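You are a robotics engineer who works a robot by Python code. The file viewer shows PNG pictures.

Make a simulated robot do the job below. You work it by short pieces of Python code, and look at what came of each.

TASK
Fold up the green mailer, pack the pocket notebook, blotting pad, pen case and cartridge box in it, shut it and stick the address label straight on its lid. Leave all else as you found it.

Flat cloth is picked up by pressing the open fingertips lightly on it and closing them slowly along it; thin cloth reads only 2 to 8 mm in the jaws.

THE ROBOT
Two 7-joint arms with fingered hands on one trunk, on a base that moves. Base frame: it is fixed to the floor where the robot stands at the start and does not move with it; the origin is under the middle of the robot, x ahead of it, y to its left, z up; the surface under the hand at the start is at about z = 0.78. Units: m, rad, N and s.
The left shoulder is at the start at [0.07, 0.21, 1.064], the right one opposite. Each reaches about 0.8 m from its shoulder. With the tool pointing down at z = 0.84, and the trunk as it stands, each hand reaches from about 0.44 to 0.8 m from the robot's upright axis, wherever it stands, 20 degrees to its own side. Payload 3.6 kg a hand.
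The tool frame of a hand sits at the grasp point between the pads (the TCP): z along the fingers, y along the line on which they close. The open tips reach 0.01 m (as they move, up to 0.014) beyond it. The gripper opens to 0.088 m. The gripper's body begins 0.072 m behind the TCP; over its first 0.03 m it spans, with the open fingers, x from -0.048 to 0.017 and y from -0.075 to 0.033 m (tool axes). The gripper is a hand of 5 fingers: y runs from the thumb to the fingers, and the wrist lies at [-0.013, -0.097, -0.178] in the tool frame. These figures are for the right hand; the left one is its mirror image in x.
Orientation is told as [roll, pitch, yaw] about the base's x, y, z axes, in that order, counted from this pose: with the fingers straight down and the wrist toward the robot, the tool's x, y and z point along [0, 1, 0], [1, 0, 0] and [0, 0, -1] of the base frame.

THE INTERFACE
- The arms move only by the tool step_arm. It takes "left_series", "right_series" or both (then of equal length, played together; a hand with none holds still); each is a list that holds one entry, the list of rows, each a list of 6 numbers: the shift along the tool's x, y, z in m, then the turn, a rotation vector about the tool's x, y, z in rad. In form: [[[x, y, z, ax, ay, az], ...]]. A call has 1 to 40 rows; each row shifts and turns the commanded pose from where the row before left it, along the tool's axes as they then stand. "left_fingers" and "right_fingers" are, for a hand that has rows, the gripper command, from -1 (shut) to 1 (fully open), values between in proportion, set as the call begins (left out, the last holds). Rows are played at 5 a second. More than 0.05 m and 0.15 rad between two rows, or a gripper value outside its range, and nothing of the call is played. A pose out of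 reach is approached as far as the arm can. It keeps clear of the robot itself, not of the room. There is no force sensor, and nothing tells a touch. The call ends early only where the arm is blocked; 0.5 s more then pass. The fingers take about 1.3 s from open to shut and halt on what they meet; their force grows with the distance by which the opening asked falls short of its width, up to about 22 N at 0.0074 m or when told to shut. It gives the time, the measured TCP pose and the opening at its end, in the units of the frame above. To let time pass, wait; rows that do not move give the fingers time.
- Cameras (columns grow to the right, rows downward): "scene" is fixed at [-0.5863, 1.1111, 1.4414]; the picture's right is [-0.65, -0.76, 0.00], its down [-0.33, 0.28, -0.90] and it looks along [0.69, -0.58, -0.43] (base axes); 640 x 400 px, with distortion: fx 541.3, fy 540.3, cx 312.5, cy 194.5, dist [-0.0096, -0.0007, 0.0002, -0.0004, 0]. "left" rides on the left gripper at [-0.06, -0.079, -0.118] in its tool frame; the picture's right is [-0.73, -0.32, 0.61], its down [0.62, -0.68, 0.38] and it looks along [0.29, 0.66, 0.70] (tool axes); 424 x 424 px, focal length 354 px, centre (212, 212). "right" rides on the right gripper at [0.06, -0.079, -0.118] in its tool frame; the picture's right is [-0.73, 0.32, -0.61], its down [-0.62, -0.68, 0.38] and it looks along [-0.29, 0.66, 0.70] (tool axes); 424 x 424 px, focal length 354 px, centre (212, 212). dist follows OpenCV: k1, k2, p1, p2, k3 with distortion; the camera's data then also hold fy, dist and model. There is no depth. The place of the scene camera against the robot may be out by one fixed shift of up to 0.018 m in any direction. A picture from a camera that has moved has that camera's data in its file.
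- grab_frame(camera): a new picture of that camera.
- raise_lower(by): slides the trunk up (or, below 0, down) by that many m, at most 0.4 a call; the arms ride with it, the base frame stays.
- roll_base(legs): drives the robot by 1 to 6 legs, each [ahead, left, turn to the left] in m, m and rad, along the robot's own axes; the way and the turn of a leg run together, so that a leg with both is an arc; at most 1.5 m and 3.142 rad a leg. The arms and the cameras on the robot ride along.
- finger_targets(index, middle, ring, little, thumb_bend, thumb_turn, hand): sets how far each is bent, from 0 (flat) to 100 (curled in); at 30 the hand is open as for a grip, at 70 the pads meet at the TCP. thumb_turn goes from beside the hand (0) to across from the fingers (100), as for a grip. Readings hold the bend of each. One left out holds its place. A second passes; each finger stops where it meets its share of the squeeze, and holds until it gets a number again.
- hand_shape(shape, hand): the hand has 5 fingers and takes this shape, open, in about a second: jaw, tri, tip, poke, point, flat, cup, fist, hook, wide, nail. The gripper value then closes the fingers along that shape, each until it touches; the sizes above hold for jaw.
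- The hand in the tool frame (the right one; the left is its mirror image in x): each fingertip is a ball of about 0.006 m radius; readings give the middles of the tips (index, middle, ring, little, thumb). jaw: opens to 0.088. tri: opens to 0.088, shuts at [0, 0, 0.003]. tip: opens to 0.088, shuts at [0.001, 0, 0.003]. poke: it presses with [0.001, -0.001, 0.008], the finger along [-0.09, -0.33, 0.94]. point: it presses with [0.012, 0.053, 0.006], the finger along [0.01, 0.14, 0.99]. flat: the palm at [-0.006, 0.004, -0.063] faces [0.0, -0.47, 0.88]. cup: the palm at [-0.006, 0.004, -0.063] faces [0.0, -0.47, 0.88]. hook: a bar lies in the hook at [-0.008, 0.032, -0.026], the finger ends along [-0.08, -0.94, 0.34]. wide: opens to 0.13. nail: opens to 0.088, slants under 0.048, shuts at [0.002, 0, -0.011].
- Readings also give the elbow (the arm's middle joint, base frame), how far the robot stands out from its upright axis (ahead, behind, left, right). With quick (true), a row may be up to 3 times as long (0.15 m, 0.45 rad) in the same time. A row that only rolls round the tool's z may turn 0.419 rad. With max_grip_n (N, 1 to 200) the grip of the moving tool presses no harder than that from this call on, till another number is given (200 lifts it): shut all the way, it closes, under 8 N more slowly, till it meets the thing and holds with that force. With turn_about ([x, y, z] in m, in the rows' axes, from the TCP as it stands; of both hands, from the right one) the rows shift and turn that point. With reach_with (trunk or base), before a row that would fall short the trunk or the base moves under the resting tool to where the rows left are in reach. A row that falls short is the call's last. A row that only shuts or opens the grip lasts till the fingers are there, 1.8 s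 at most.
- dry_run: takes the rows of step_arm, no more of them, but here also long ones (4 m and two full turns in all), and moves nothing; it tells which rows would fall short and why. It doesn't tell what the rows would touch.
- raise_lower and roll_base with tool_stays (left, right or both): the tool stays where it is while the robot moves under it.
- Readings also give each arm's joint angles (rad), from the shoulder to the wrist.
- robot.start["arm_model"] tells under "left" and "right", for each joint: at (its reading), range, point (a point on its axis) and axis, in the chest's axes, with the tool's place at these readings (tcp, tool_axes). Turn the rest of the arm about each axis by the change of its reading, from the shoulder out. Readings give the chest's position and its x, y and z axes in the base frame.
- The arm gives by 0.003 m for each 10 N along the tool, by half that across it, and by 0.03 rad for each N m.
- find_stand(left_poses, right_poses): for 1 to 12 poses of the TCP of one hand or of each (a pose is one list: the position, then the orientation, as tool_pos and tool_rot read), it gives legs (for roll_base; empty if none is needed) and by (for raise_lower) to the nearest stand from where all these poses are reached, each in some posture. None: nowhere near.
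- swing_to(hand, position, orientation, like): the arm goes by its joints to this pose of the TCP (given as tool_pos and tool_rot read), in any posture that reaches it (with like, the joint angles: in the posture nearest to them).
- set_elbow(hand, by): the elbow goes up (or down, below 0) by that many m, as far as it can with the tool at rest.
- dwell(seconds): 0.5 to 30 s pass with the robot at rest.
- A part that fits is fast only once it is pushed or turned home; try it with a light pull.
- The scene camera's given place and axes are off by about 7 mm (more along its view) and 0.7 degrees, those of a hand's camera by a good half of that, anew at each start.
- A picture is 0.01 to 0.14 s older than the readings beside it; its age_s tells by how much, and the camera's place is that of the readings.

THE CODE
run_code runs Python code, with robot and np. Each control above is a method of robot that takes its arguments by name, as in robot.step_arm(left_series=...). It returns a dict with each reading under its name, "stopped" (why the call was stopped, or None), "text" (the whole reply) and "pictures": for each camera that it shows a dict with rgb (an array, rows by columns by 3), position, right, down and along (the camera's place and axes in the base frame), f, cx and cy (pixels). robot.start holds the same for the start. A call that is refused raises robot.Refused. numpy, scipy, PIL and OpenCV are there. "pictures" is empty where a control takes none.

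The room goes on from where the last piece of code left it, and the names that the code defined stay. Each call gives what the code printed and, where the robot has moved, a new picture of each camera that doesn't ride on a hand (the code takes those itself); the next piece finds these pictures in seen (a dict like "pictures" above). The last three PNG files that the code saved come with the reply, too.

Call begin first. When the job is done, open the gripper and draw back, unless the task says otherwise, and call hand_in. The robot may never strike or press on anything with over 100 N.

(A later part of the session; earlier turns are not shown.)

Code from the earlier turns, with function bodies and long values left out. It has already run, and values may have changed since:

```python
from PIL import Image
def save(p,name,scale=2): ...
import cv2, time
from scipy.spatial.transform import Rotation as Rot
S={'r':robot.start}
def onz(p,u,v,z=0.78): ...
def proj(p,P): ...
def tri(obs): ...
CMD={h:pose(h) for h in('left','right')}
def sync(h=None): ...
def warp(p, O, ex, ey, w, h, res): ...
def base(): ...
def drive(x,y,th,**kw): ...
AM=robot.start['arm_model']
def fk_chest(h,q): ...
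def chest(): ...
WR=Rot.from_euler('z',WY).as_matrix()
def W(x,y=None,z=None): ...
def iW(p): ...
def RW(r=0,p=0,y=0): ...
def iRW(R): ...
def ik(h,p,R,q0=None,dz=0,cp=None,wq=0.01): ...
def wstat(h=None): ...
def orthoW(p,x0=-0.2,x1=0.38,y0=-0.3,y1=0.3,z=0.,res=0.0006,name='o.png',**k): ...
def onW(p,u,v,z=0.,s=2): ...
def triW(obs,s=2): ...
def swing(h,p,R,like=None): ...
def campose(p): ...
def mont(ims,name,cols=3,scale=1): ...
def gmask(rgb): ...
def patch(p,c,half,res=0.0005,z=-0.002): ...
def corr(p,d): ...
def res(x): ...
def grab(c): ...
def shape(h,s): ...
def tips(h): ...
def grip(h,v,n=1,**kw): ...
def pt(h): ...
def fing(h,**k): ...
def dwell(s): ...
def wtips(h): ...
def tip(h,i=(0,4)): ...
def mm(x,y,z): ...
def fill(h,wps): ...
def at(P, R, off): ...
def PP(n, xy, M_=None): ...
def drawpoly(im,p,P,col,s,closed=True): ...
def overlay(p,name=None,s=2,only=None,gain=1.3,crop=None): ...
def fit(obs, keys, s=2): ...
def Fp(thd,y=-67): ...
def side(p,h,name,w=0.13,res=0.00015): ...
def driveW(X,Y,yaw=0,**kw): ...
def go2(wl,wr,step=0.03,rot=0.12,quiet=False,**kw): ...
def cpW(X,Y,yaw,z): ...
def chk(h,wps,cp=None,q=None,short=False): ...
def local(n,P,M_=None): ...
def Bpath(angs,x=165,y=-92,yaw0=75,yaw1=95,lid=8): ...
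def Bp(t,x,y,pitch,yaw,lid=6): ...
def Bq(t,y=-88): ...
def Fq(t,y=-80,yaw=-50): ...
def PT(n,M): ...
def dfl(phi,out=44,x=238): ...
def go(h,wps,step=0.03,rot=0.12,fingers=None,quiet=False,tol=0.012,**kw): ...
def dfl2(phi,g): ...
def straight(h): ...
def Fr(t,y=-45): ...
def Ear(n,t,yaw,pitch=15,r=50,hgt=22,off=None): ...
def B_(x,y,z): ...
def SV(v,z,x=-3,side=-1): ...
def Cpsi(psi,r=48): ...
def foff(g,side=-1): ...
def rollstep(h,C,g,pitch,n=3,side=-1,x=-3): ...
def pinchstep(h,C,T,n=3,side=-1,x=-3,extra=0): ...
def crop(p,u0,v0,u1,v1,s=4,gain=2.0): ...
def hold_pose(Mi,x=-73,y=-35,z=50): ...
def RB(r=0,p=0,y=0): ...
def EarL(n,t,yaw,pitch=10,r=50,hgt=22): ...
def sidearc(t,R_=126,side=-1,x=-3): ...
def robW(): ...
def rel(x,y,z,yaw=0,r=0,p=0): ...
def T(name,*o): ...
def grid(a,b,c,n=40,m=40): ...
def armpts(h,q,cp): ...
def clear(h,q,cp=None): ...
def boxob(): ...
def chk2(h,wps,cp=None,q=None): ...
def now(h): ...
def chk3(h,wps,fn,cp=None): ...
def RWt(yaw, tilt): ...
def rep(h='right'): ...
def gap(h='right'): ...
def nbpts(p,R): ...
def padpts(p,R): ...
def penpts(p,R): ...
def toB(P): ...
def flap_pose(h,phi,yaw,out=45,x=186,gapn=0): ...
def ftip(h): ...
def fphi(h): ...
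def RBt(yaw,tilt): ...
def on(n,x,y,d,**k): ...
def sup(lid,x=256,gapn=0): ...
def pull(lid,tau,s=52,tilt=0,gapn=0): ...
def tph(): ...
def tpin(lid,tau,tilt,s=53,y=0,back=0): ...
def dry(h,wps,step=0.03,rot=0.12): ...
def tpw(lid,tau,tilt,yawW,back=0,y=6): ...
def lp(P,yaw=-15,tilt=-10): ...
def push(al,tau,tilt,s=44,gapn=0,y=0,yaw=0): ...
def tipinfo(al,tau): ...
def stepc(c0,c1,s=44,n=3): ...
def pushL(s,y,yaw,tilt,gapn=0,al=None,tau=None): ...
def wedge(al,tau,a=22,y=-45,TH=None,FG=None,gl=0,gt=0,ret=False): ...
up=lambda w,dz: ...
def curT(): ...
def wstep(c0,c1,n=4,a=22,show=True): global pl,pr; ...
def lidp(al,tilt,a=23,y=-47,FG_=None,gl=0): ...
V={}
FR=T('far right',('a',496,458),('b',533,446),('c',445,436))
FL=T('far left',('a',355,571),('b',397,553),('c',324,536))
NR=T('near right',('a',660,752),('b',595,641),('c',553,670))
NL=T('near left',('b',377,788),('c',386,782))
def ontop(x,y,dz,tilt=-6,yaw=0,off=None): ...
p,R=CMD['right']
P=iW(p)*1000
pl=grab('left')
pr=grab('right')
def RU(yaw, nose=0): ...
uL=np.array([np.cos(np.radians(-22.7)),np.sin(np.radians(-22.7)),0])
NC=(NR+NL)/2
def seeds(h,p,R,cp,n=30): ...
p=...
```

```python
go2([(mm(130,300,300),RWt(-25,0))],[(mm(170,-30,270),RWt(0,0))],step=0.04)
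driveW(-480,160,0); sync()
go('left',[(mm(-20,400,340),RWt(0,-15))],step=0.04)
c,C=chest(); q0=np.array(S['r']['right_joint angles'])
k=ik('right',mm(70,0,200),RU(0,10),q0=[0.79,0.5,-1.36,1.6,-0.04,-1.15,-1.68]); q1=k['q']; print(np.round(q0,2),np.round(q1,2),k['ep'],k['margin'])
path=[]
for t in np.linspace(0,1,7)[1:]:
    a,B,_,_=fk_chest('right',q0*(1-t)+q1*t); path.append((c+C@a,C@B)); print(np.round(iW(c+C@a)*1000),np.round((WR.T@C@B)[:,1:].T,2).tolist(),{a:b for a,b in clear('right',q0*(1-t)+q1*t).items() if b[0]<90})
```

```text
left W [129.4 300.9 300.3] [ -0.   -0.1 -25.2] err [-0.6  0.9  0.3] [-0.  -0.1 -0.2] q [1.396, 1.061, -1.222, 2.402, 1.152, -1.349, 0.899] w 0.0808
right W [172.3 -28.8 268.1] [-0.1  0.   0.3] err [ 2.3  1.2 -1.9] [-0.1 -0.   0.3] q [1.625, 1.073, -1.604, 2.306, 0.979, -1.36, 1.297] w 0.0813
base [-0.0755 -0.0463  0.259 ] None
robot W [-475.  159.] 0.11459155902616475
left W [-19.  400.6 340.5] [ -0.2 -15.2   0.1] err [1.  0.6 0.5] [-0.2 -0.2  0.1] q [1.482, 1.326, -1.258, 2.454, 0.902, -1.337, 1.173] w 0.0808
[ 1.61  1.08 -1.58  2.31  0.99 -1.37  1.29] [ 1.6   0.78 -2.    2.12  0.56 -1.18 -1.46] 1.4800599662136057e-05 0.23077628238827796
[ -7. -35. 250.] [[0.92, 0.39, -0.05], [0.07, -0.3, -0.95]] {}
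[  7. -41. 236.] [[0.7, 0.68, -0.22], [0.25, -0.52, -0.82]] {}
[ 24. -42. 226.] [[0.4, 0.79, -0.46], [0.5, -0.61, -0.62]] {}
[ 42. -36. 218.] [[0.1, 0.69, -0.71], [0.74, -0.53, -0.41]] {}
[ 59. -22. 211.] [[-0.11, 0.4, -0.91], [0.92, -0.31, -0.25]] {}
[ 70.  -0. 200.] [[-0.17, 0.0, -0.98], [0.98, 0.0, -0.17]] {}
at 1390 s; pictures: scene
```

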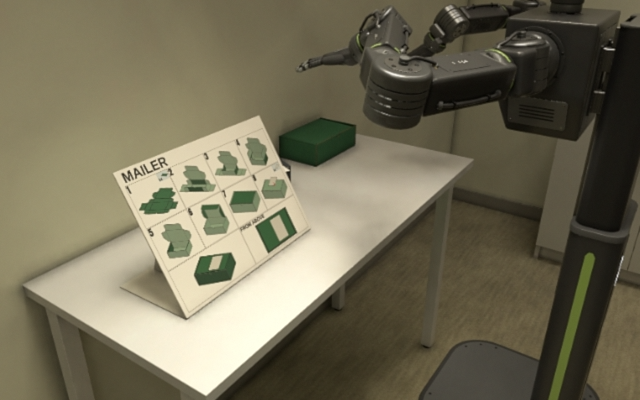

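```python
go('right',path,step=0.04,rot=0.14)
go('right',[(mm(30,0,200),RU(0,10))],step=0.04)
driveW(-470,470,0); sync(); wstat(); now('right'); now('left')
pl=grab('left'); pr=grab('right'); save(pl,'b.png'); save(pr,'c.png')
```

```text
right W [ 72.8   2.2 200.1] [   0.5   79.8 -179.7] err [2.8 2.2 0.1] [-0.1  0.2 -0.2] q [1.794, 0.712, -2.199, 2.128, 0.607, -1.101, -1.333] w 0.0813
right W [ 31.7   0.6 201.2] [ -0.1  79.8 179.9] err [1.7 0.6 1.2] [0.  0.2 0. ] q [1.789, 0.752, -2.206, 2.276, 0.553, -1.203, -1.267] w 0.0813
base [-0.1554  0.2567  0.253 ] None
robot W [-475.  472.] -0.2291831180523295
left W [-12.2 712.9 340. ] [ -0.1 -15.1  -0.1] err [0. 0. 0.] [0. 0. 0.] q [1.484, 1.321, -1.237, 2.452, 0.922, -1.351, 1.162] w 0.0808
right W [ 36.2 313.4 202.8] [  0.2  79.9 179.8] err [0. 0. 0.] [0. 0. 0.] q [1.791, 0.752, -2.206, 2.276, 0.553, -1.203, -1.267] w 0.0813
right clear {}
left clear {}
at 1401 s; pictures: scene, b.png, c.png
```

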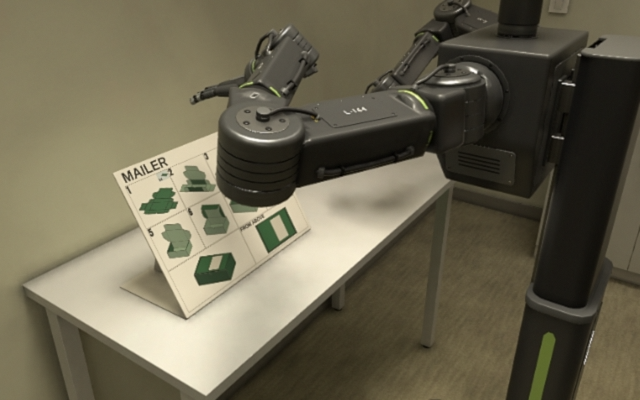

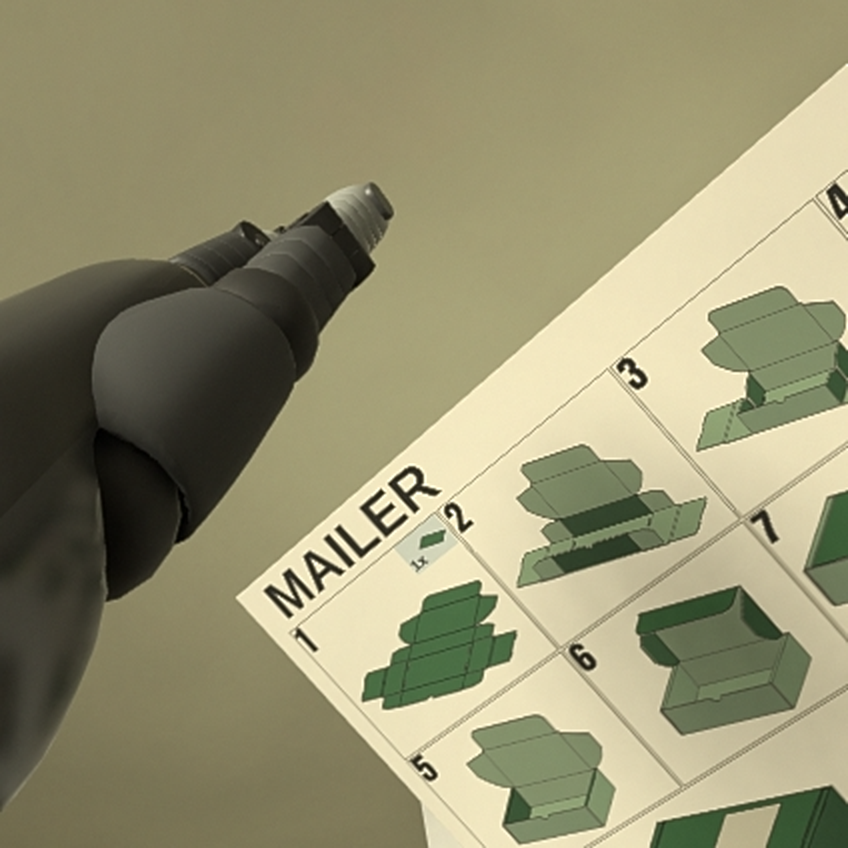

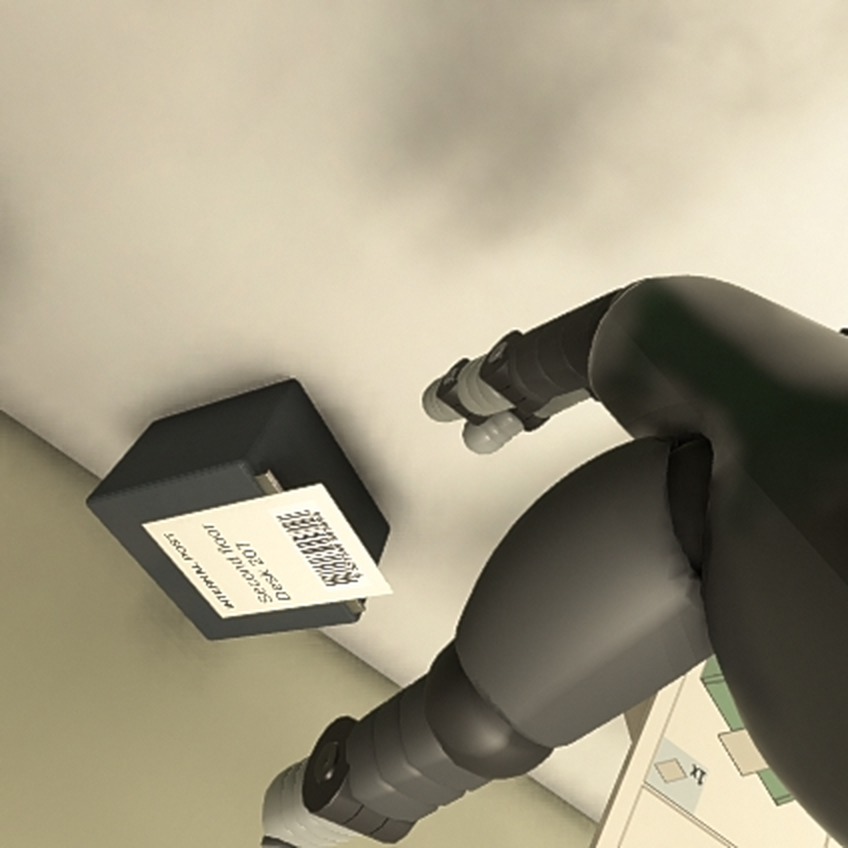

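```python
V['d']=pr
wl=[(mm(-30,670,290),RWt(-15,-5)),(mm(-35,640,215),RWt(-24,0))]
chk2('left',wl); dry('left',wl)
```

```text
[-30. 670. 290.] [  0.  -5. -15.] [ 1.82  1.25 -1.73  2.41  1.07 -1.13  1.03] 0.000 0.000 m0.10 {}
[-35. 640. 215.] [  0.   0. -24.] [ 1.55  1.15 -1.69  2.35  0.95 -1.05  0.95] 0.000 0.000 m0.16 {}
6
every row is in reach
left fingertips at the last pose, as now bent (base frame): [[0.307, 0.508, 1.016], [0.318, 0.525, 1.012], [0.314, 0.545, 1.015], [0.298, 0.566, 1.025], [0.27, 0.489, 1.035]]
at 1403 s; pictures: scene
```

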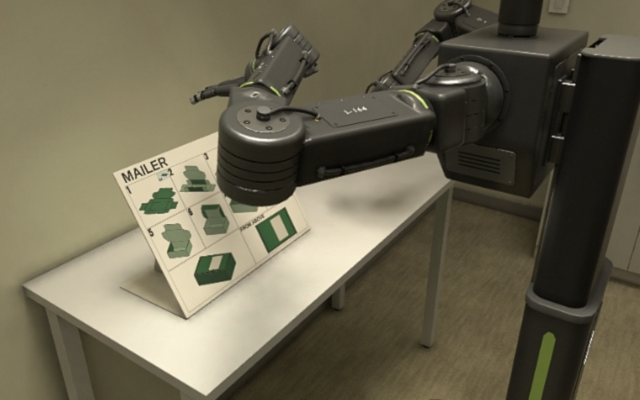

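```python
go('left',wl,step=0.03); now('left')
pb=grab('left'); save(pb,'a.png')
# straightened view of the board plane
o=np.array([3,885,0.]); ev=np.array([147,0,272.]); ev/=np.linalg.norm(ev)
uu,vv=np.meshgrid(np.arange(0,440,0.4),np.arange(315,-10,-0.4))
Pb=o+uu[...,None]*np.array([0,-1,0])+vv[...,None]*ev
uv=proj(pb,W(Pb.reshape(-1,3)/1000)).reshape(*uu.shape,2).astype(np.float32)
Image.fromarray(cv2.remap(pb['rgb'],uv[...,0],uv[...,1],cv2.INTER_CUBIC)).save('b.png')
```

```text
left W [-36.8 639.4 213.7] [  0.2  -0.2 -23.9] err [-1.8 -0.6 -1.3] [ 0.1 -0.3  0.1] q [1.264, 1.147, -1.382, 2.363, 0.923, -1.152, 0.888] w 0.0808
left clear {}
at 1406 s; pictures: scene, a.png, b.png
```

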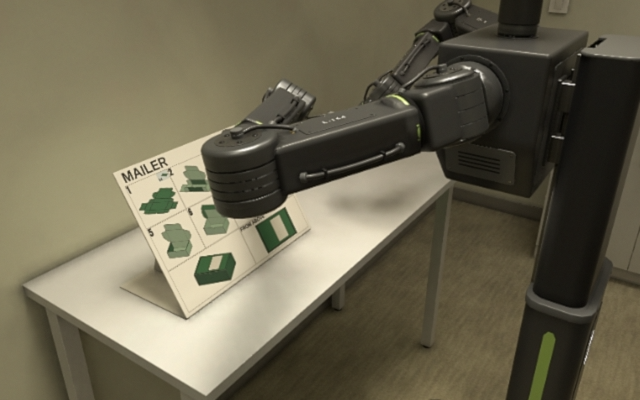

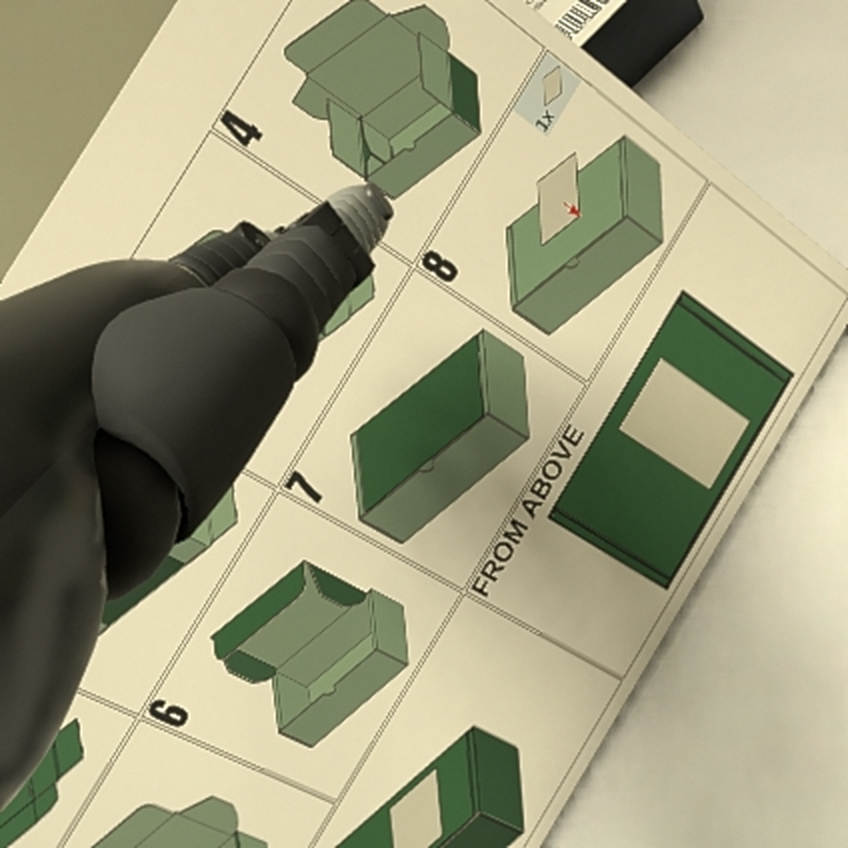

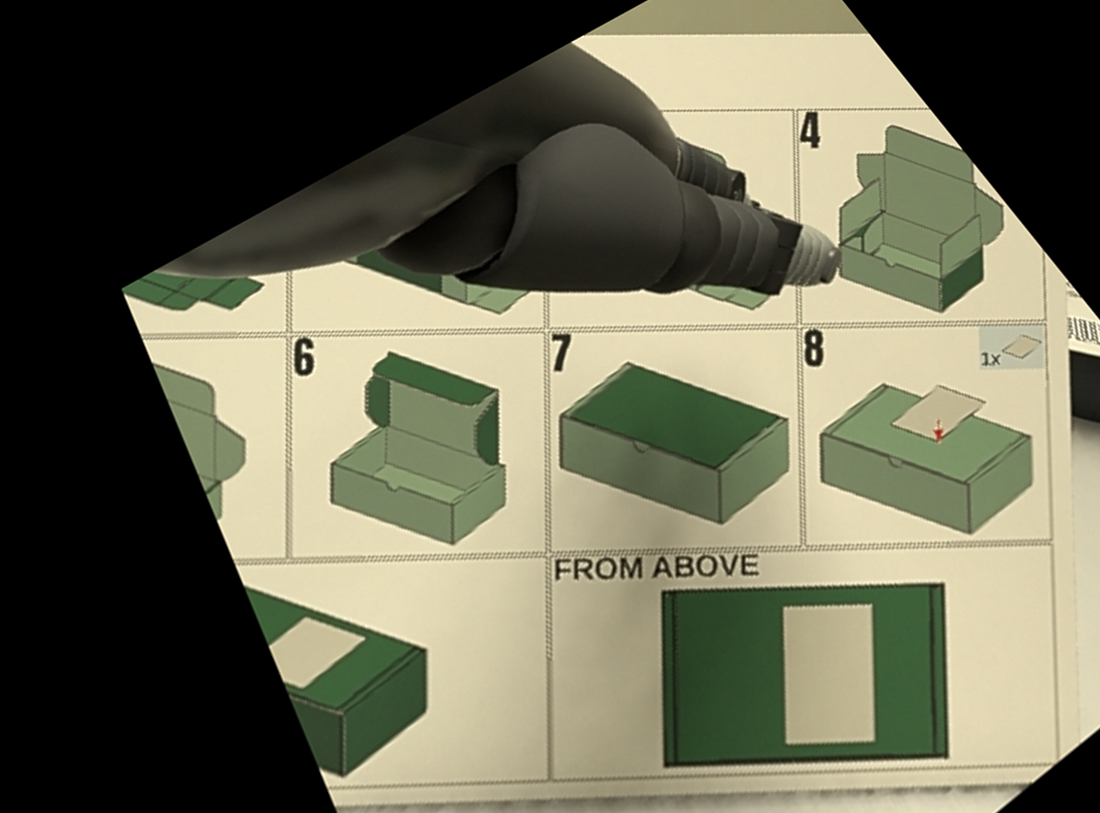

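```python
go('left',[(mm(-30,680,330),RWt(-10,-10))],step=0.03)
grip('right',-0.15,n=4)
print(np.round(tips('right')*1000,1).tolist())
PK=NC+uL*8; RP=RU(-8,3); fz=np.array([np.cos(np.radians(-8)),np.sin(np.radians(-8)),0])
ws=[(mm(*(PK-fz*90+[0,-10,55])),RU(-4,6)),(mm(*(PK-fz*55+[0,0,10])),RP)]
chk2('right',ws+[(mm(*PK),RP)]); dry('right',ws+[(mm(*PK),RP)])
```

```text
left W [-31.8 680.  328.9] [ -0.2  -9.9 -10.1] err [-1.8  0.  -1.1] [-0.1  0.2 -0.1] q [1.51, 1.283, -1.239, 2.456, 1.075, -1.312, 1.044] w 0.0808
[[6.8, 24.6, 3.5], [-8.4, 24.8, 2.6], [-21.0, -6.1, -45.9], [-31.1, -6.7, -51.7], [-0.7, -25.6, 2.5]]
[ 95. 362. 130.] [  0.  84. 176.] [ 1.44  0.52 -2.02  1.89  0.4  -1.24 -1.26] 0.000 0.000 m0.17 {'board': (51, 'kn')}
[129. 367.  85.] [  0.  87. 172.] [ 1.13  0.46 -1.75  1.62  0.21 -1.24 -1.41] 0.000 0.000 m0.17 {'board': (30, 'body')}
[184. 359.  75.] [  0.  87. 172.] [ 1.03  0.39 -1.55  1.36  0.19 -1.09 -1.6 ] 0.000 0.000 m0.33 {'board': (33, 'wrist'), 'disp': (44, 'body')}
8
every row is in reach
right fingertips at the last pose, as now bent (base frame): [[0.515, 0.306, 0.829], [0.512, 0.321, 0.829], [0.464, 0.329, 0.862], [0.457, 0.338, 0.864], [0.516, 0.313, 0.879]]
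at 1412 s; pictures: scene
```

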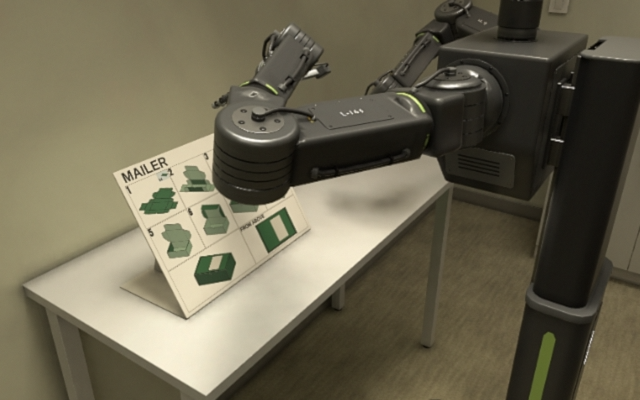

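```python
go('right',[(mm(90,350,135),RU(-4,6))],step=0.025); V['e']=grab('right'); save(V['e'],'a.png'); now('right')
go('right',[(mm(*(PK-fz*45+[0,-4,5])),RP)],step=0.015); V['f']=grab('right'); save(V['f'],'b.png'); now('right')
for k in 'def': print(k,np.round(proj(V[k],W(np.array([FR,FL,NL,NR])/1000))*2+0.5).tolist())
```

```text
right W [ 89.1 348.1 133.7] [ -1.3  83.9 174.9] err [-0.9 -1.9 -1.3] [0.1 0.1 0.2] q [1.573, 0.52, -2.173, 1.943, 0.422, -1.192, -1.148] w 0.0372
right clear {'board': (68, 'kn')}
right W [140.1 357.7  77.5] [  3.5  86.9 175.4] err [ 0.9 -3.5 -2.8] [-0.2  0.1 -0.1] q [1.408, 0.36, -2.157, 1.578, 0.358, -1.114, -1.107] w 0.0372
right clear {'board': (40, 'body'), 'disp': (82, 'kn')}
d [[143.0, 522.0], [221.0, 615.0], [392.0, 588.0], [320.0, 481.0]]
e [[76.0, 530.0], [191.0, 640.0], [393.0, 614.0], [281.0, 476.0]]
f [[19.0, 584.0], [181.0, 712.0], [428.0, 702.0], [252.0, 523.0]]
at 1415 s; pictures: scene, a.png, b.png
```

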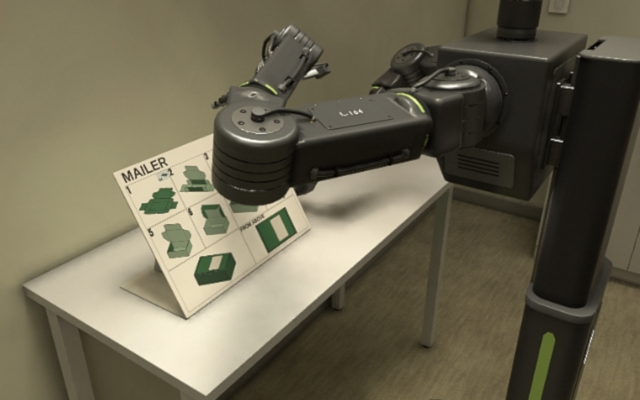

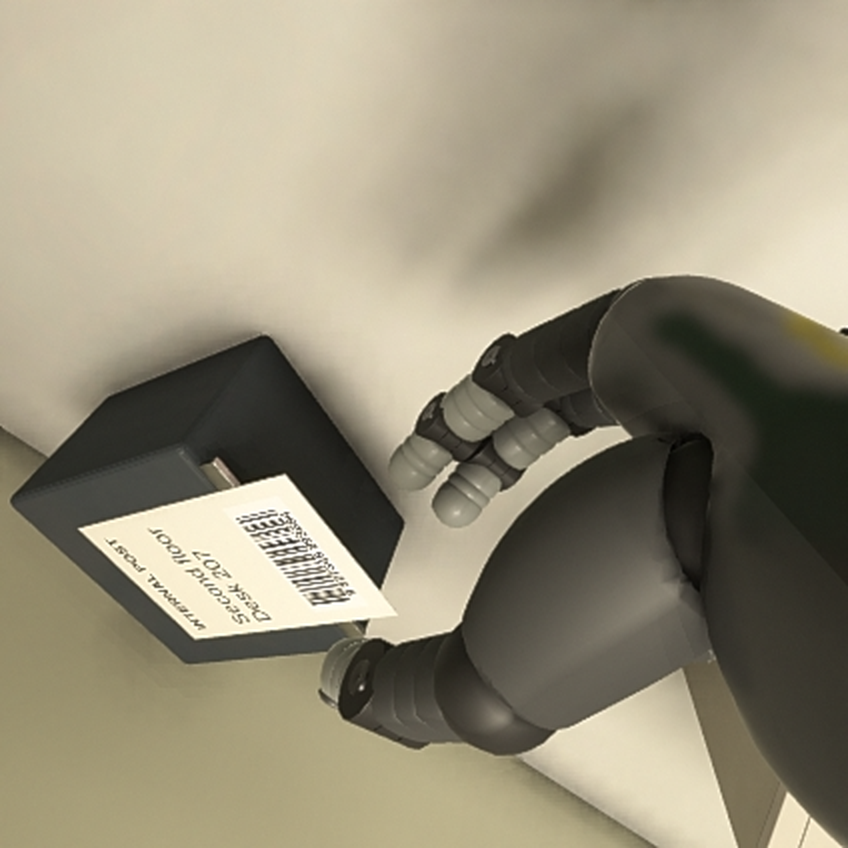

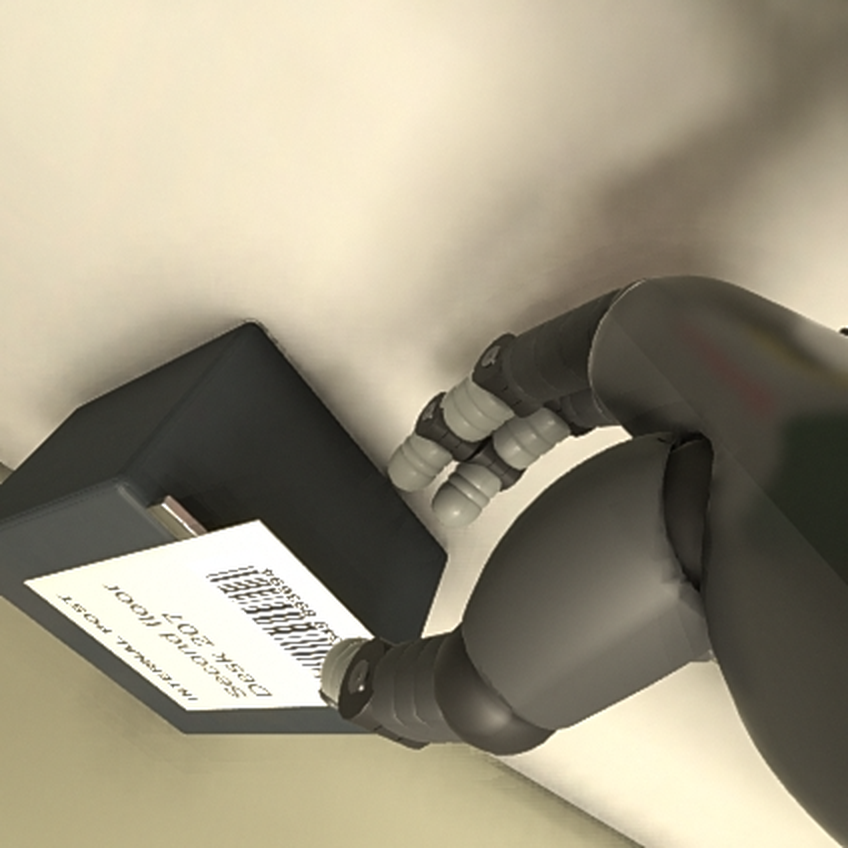

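```python
rFR=T('FR',('d',143,523),('e',78,528),('f',23,580))
rFL=T('FL',('d',222,617),('e',195,640),('f',187,711))
rNR=T('NR',('d',323,484),('e',286,474),('f',260,519))
rNL=T('NL',('d',394,593),('e',398,616))
print(np.round(proj(V['f'],W(wtips('right')))*2+0.5).tolist())
print('seen index ~(411,468) middle ~(456,504) thumb ~(345,668)')
```

```text
FR [269.9 284.   72.8] [[-0.1 -0.8]
 [ 0.   0.4]
 [ 0.4  0.8]]
FL [303.1 355.9  72.4] [[-0.  -0.4]
 [-0.3  0.4]
 [ 0.5  0.1]]
NR [164.  329.8  72.3] [[-0.2 -1.4]
 [-0.   1. ]
 [ 0.7  1.2]]
NL [201.  404.4  68.2] [[-0.2 -0.3]
 [ 0.4  0.4]]
[[408.0, 468.0], [457.0, 504.0], [638.0, 596.0], [704.0, 625.0], [351.0, 678.0]]
seen index ~(411,468) middle ~(456,504) thumb ~(345,668)
at 1415 s; pictures: none, as the robot has not moved
```

```python
PK=np.array([185.7,361.4,73.7])
go('right',[(mm(*(PK-fz*22)),RP),(mm(*PK),RP)],step=0.006)
dwell(0.5); wstat('right')
V['g']=grab('right'); save(V['g'],'a.png'); now('right')
print([np.round([(t*1000-[178.5,364.4,73])@uL,t[2]*1000-73],1).tolist() for t in wtips('right')[[0,1,4]]])
```

```text
right W [187.3 359.1  72.1] [  2.5  86.9 174.3] err [ 1.6 -2.3 -1.6] [-0.1  0.1 -0.2] q [1.396, 0.281, -2.155, 1.344, 0.429, -0.962, -1.182] w 0.0372
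right W [187.2 358.8  72.2] [  2.8  86.9 174.6] err [ 1.5 -2.6 -1.5] [-0.1  0.2 -0.2] q [1.396, 0.283, -2.155, 1.344, 0.429, -0.962, -1.182] w 0.0372
right clear {'board': (33, 'wrist'), 'disp': (40, 'body')}
[[14.0, -25.5], [9.3, -25.7], [13.8, 24.6]]
at 1418 s; pictures: scene, a.png
```

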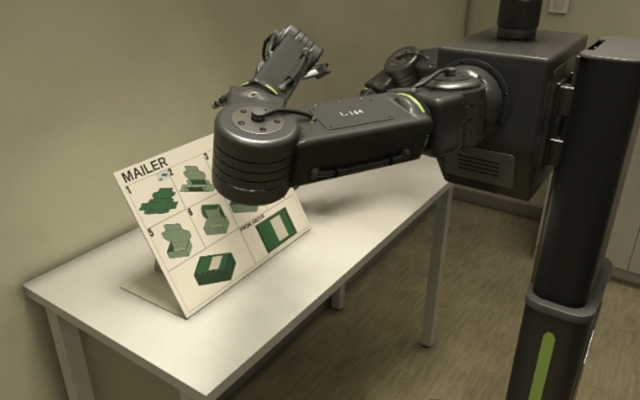

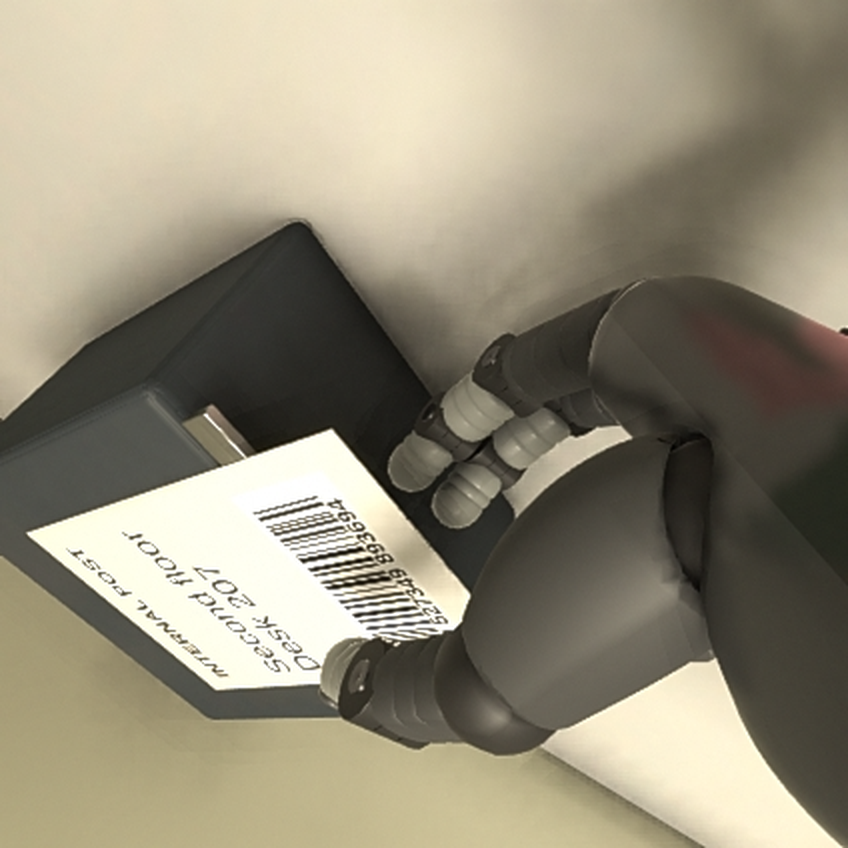

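```python
PK=PK+[-0.7,0,1.5]
go('right',[(mm(*PK),RP)],step=0.003)
grip('right',-0.75,n=3,max_grip_n=6)
print(np.round(tips('right')*1000,1)[[0,1,4]].tolist())
save(grab('right'),'a.png')
grip('right',-1,n=6,max_grip_n=6); dwell(1.0); wstat('right')
print(np.round(tips('right')*1000,1)[[0,1,4]].tolist())
V['h']=grab('right'); save(V['h'],'b.png')
```

```text
right W [186.8 359.5  73.8] [  3.1  87.  174.9] err [ 1.8 -1.9 -1.4] [-0.2  0.  -0.2] q [1.4, 0.286, -2.155, 1.354, 0.429, -0.967, -1.182] w 0.0372
[[6.7, 10.9, 2.2], [-8.0, 11.4, 2.3], [-0.4, -11.5, 2.0]]
right W [186.8 359.5  73.8] [  2.9  86.9 174.8] err [ 1.8 -1.9 -1.4] [-0.1  0.1 -0. ] q [1.4, 0.286, -2.155, 1.354, 0.429, -0.967, -1.182] w 0.0
[[6.8, 3.2, 3.3], [-7.7, 1.6, 2.7], [-0.1, -7.2, 2.0]]
at 1424 s; pictures: scene, a.png, b.png
```

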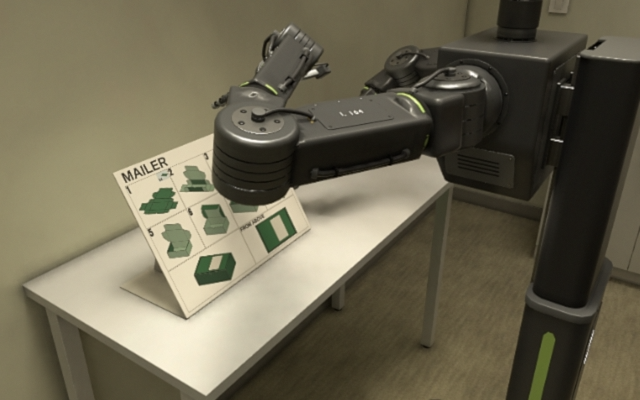

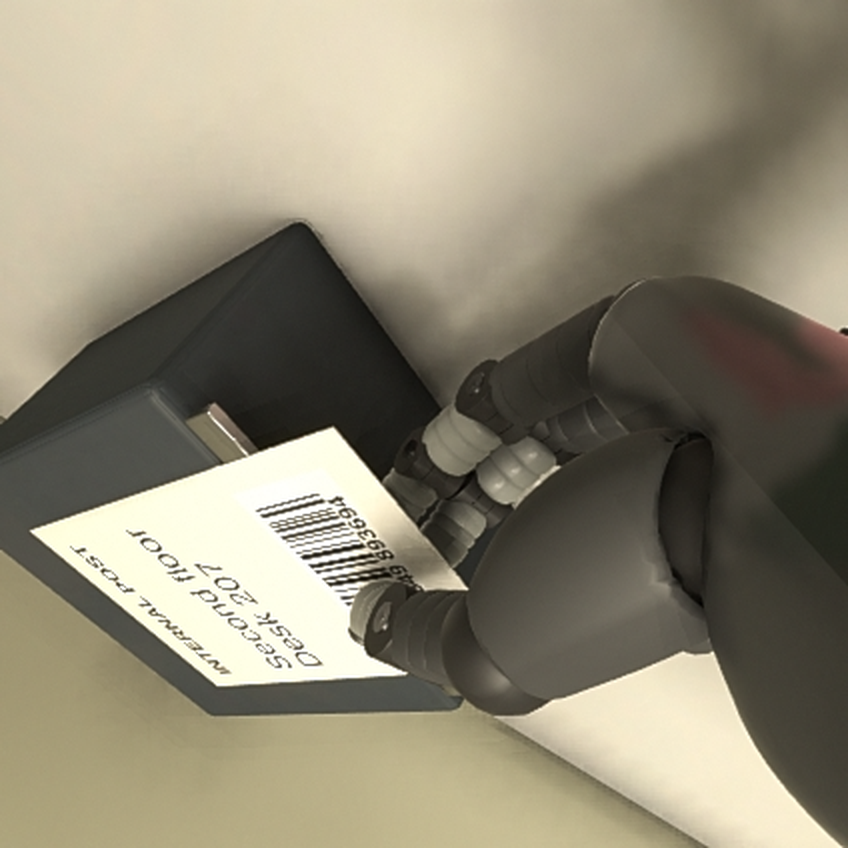

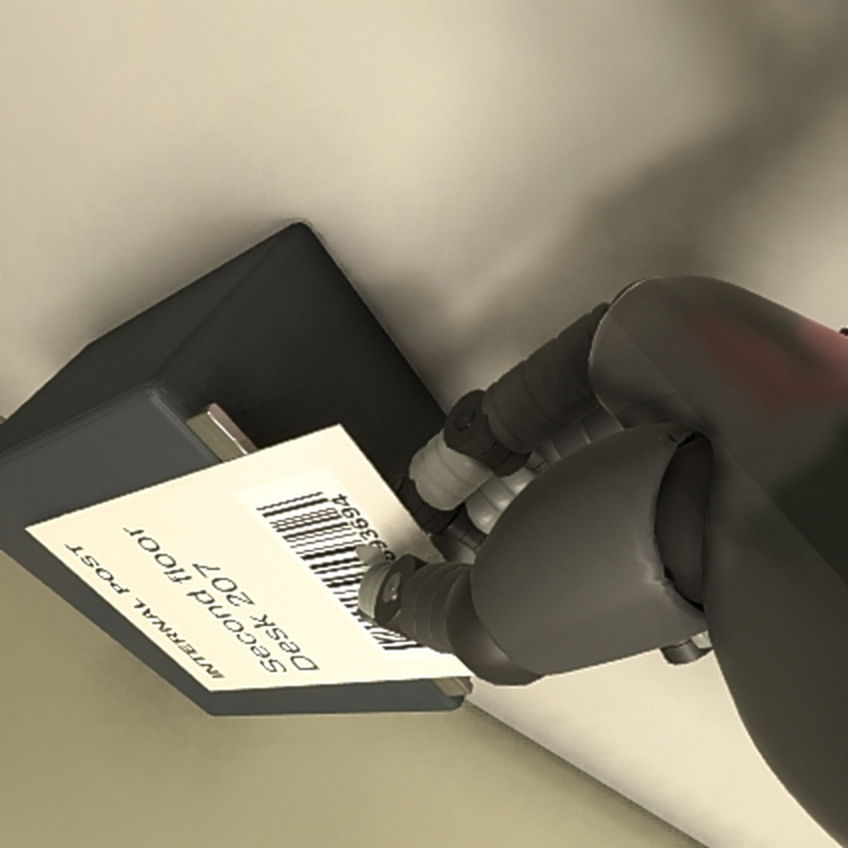

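```python
go('right',[(mm(*(PK+[0,0,6]-uL*2)),RP)],step=0.002)
print(np.round(tips('right')*1000,1)[[0,1,4]].tolist()); save(grab('right'),'a.png')
go('right',[(mm(*(PK+[0,0,20]-uL*8)),RP)],step=0.003)
print(np.round(tips('right')*1000,1)[[0,1,4]].tolist()); V['i']=grab('right'); save(V['i'],'b.png')
```

```text
right W [183.5 360.   80.2] [  2.7  86.9 174.6] err [ 0.4 -2.2 -1. ] [-0.1  0.2 -0.1] q [1.414, 0.295, -2.152, 1.384, 0.436, -0.983, -1.183] w 0.0
[[6.8, 3.2, 3.3], [-7.7, 1.6, 2.7], [-0.1, -7.2, 2.0]]
right W [179.  362.1  93.2] [  2.5  86.9 174.3] err [ 1.4 -2.4 -2. ] [-0.1  0.1 -0.2] q [1.442, 0.312, -2.145, 1.442, 0.449, -1.016, -1.189] w 0.0
[[8.6, 2.8, 3.5], [-7.7, 1.6, 2.7], [-0.4, -5.6, 2.8]]
at 1426 s; pictures: scene, a.png, b.png
```

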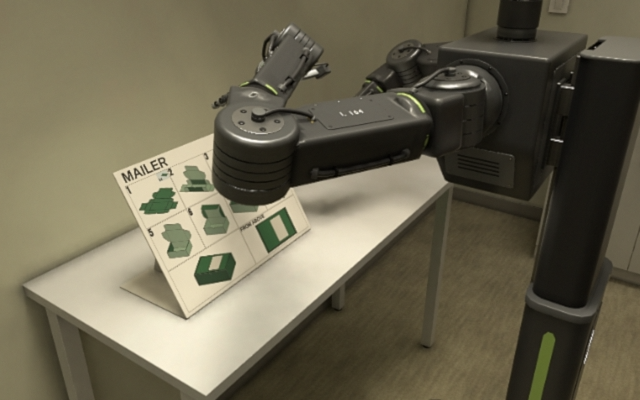

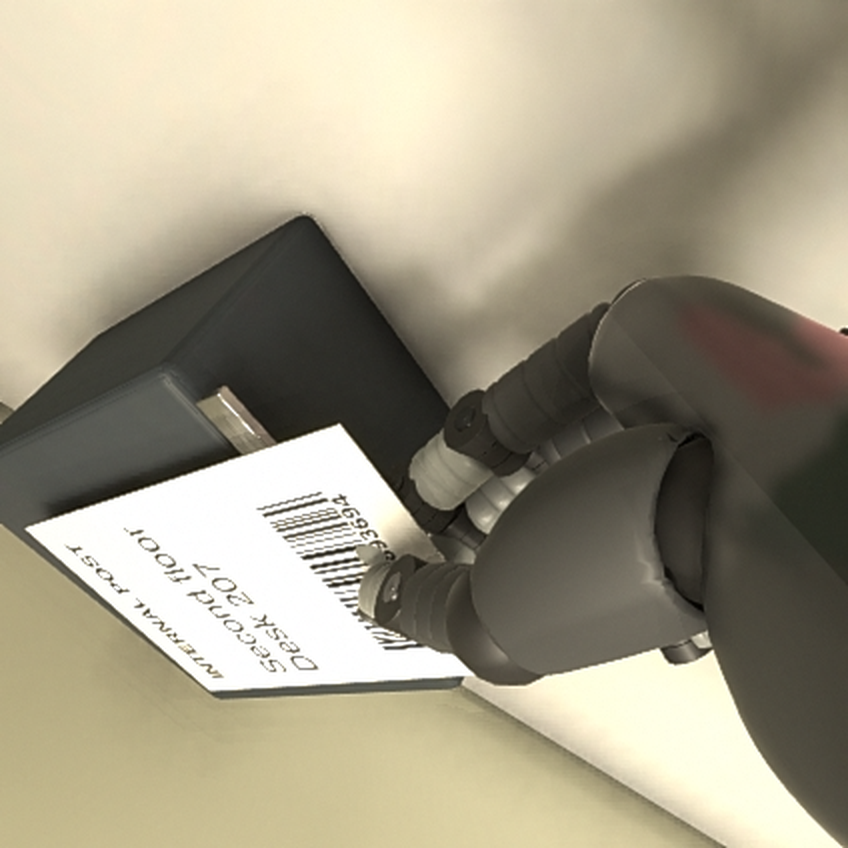

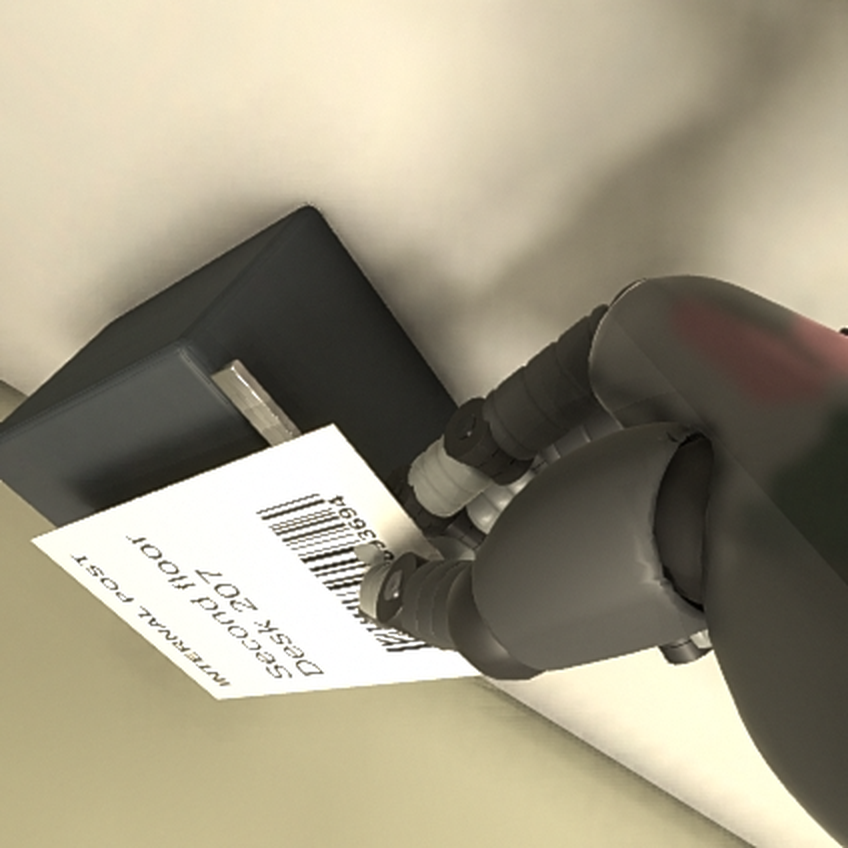

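```python
go('right',[(mm(150,350,130),RU(-4,5)),(mm(110,320,175),RU(4,10))],step=0.012,rot=0.06)
print(np.round(tips('right')*1000,1)[[0,1,4]].tolist()); V['j']=grab('right'); save(V['j'],'b.png')
shape('left','point'); tl=tips('left')*1000; print(np.round(tl,1).tolist()); IXL=tl[0]
for (X,Y) in [(-330,140),(-360,100),(-300,160),(-360,160)]:
    cp=cpW(X,Y,0,432); print('stand',X,Y)
    chk2('right',[(mm(250,-22,140),RU(15,10)),(mm(250,-22,105),RU(15,19)),(mm(200,-35,100),RU(15,25))],cp=cp,q=S['r']['right_joint angles'])
    chk2('left',[at((343,-15,83),RWt(yw,tl_),IXL) for yw,tl_ in [(-50,-25),(-60,-30)]],cp=cp,q=[1.3,0.2,-1.3,1.2,1.4,-1.0,-0.3])
```

```text
right W [111.8 317.  173.1] [  -0.8   80.  -177. ] err [ 1.8 -3.  -1.9] [ 0.1  0.  -0.2] q [1.74, 0.681, -2.194, 1.974, 0.592, -0.951, -1.428] w 0.0
[[6.6, 3.3, 3.2], [-7.7, 1.6, 2.7], [0.1, -6.3, 1.8]]
[[-11.8, 56.6, -2.1], [7.6, -5.9, -45.3], [21.0, -7.7, -49.9], [31.4, -9.1, -50.4], [-15.9, 27.4, -21.9]]
stand -330 140
[250. -22. 140.] [   0.   80. -165.] [ 1.2   0.87 -1.65  1.91  0.51 -0.89 -1.97] 0.000 0.000 m0.52 {'box': (52, 'kn')}
[250. -22. 105.] [   0.   71. -165.] [ 1.25  0.8  -1.73  1.8   0.71 -0.9  -2.06] 0.000 0.000 m0.52 {'box': (37, 'kn')}
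[200. -35. 100.] [   0.   65. -165.] [ 1.29  0.89 -1.79  1.96  0.77 -0.97 -2.05] 0.000 0.000 m0.44 {}
[320.  31.  57.] [  0. -25. -50.] [ 0.95  0.   -1.19  0.73  1.47 -0.31 -0.64] 0.000 0.000 m0.41 {'box': (21, 'body')}
[329.  32.  53.] [  0. -30. -60.] [ 1.01 -0.2  -0.78  0.21  2.01 -0.61 -1.68] 0.003 0.011 m0.17 {'wall': (64, 'wrist'), 'box': (11, 'body')}
stand -360 100
[250. -22. 140.] [   0.   80. -165.] [ 1.25  0.71 -1.69  1.77  0.54 -0.9  -1.94] 0.000 0.000 m0.51 {'box': (52, 'kn')}
[250. -22. 105.] [   0.   71. -165.] [ 1.29  0.64 -1.75  1.65  0.76 -0.89 -2.06] 0.000 0.000 m0.52 {'box': (37, 'kn')}
[200. -35. 100.] [   0.   65. -165.] [ 1.34  0.72 -1.83  1.82  0.82 -0.97 -2.01] 0.000 0.000 m0.45 {}
[320.  31.  57.] [  0. -25. -50.] [ 0.96 -0.05 -0.92  0.5   1.67 -0.45 -1.11] 0.000 0.000 m0.35 {'box': (21, 'body')}
[329.  32.  53.] [  0. -30. -60.] [ 1.02 -0.15 -0.66  0.2   1.91 -0.66 -1.69] 0.015 0.049 m0.16 {'box': (16, 'body')}
stand -300 160
[250. -22. 140.] [   0.   80. -165.] [ 1.14  0.98 -1.62  2.03  0.46 -0.91 -1.96] 0.000 0.000 m0.48 {'box': (52, 'kn')}
[250. -22. 105.] [   0.   71. -165.] [ 1.2   0.91 -1.71  1.93  0.65 -0.91 -2.05] 0.000 0.000 m0.50 {'box': (37, 'kn')}
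[200. -35. 100.] [   0.   65. -165.] [ 1.23  1.   -1.76  2.07  0.71 -0.99 -2.04] 0.000 0.000 m0.42 {}
[320.  31.  57.] [  0. -25. -50.] [ 0.94  0.06 -1.3   0.92  1.02 -0.27 -0.1 ] 0.000 0.000 m0.46 {'box': (21, 'body')}
[329.  32.  53.] [  0. -30. -60.] [ 0.86 -0.07 -0.92  0.64  1.77 -0.48 -1.29] 0.000 0.000 m0.33 {'disp': (69, 'fore'), 'wall': (61, 'wrist'), 'box': (9, 'body')}
stand -360 160
[250. -22. 140.] [   0.   80. -165.] [ 1.22  0.86 -1.65  1.79  0.59 -0.8  -2.07] 0.000 0.000 m0.61 {'box': (52, 'kn')}
[250. -22. 105.] [   0.   71. -165.] [ 1.27  0.79 -1.72  1.67  0.8  -0.82 -2.19] 0.000 0.000 m0.59 {'box': (37, 'kn')}
[200. -35. 100.] [   0.   65. -165.] [ 1.29  0.89 -1.76  1.84  0.86 -0.91 -2.18] 0.000 0.000 m0.50 {}
[320.  31.  57.] [  0. -25. -50.] [ 1.05 -0.27 -0.95  0.2   1.9  -0.38 -1.34] 0.008 0.020 m0.13 {'box': (24, 'body')}
[329.  32.  53.] [  0. -30. -60.] [ 1.02 -0.24 -0.72  0.2   1.92 -0.53 -1.66] 0.026 0.076 m0.16 {'box': (21, 'body')}
at 1429 s; pictures: scene, b.png
```

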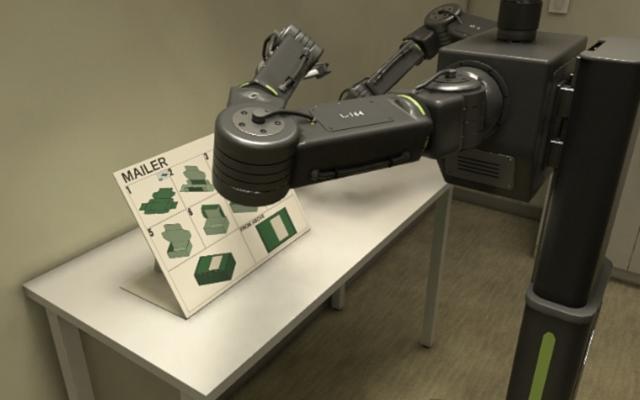

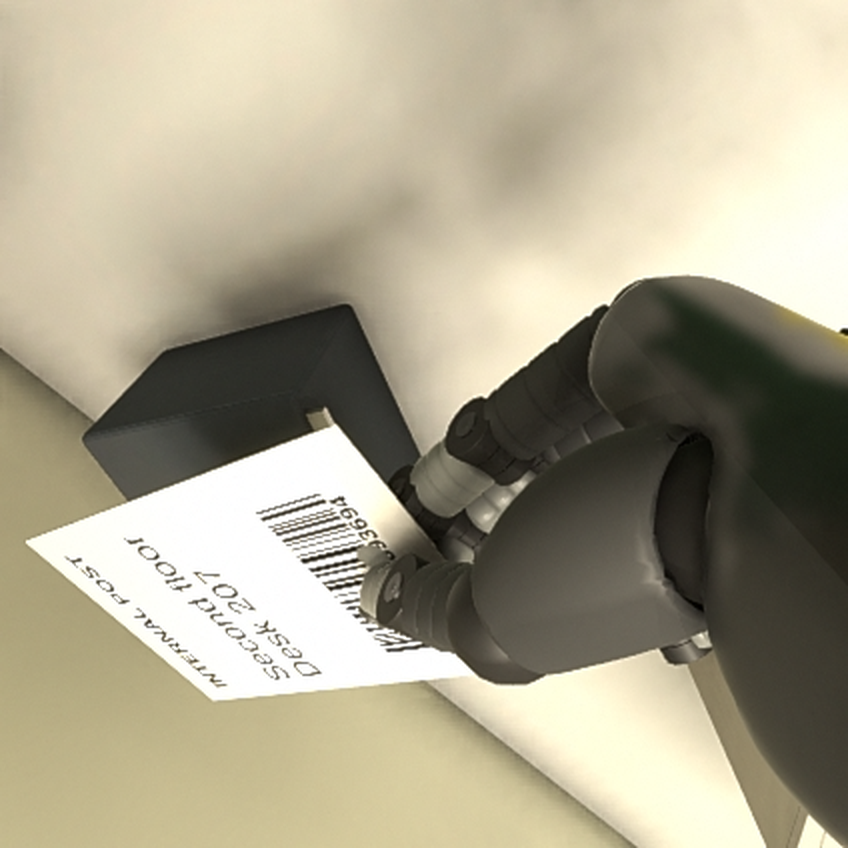

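```python
go('right',[(mm(20,300,200),RU(10,15))],step=0.02,rot=0.06)
driveW(-470,160,0); sync()
driveW(-305,160,0); sync(); wstat(); now('left'); now('right')
print(np.round(tips('right')*1000,1)[[0,1,4]].tolist()); V['k']=grab('right'); overlay(V['k'],'b.png',only=['lid','F'],gain=1.0)
```

```text
right W [ 18.6 296.7 198. ] [  -0.7   75.2 -170.8] err [-1.4 -3.3 -2. ] [ 0.2 -0.1 -0.1] q [1.827, 0.937, -2.21, 2.339, 0.632, -1.033, -1.567] w 0.0
base [-0.067  -0.0435  0.255 ] None
robot W [-466.  159.] -0.11459155902616475
base [0.0891 0.0034 0.263 ] None
robot W [-303.  165.] 0.34377467707849424
left W [134.5 373.5 328.6] [ -0.1 -10.   -9.7] err [0. 0. 0.] [0. 0. 0.] q [1.518, 1.286, -1.253, 2.457, 1.075, -1.307, 1.044] w 0.0805
right W [188.4  -8.8 198.8] [  -0.8   75.1 -170.5] err [0. 0. 0.] [0. 0. 0.] q [1.826, 0.937, -2.21, 2.337, 0.63, -1.033, -1.567] w 0.0
left clear {}
right clear {}
[[8.3, 3.3, 2.6], [-7.8, 2.8, 4.3], [0.2, -5.4, 1.9]]
at 1436 s; pictures: scene, b.png
```

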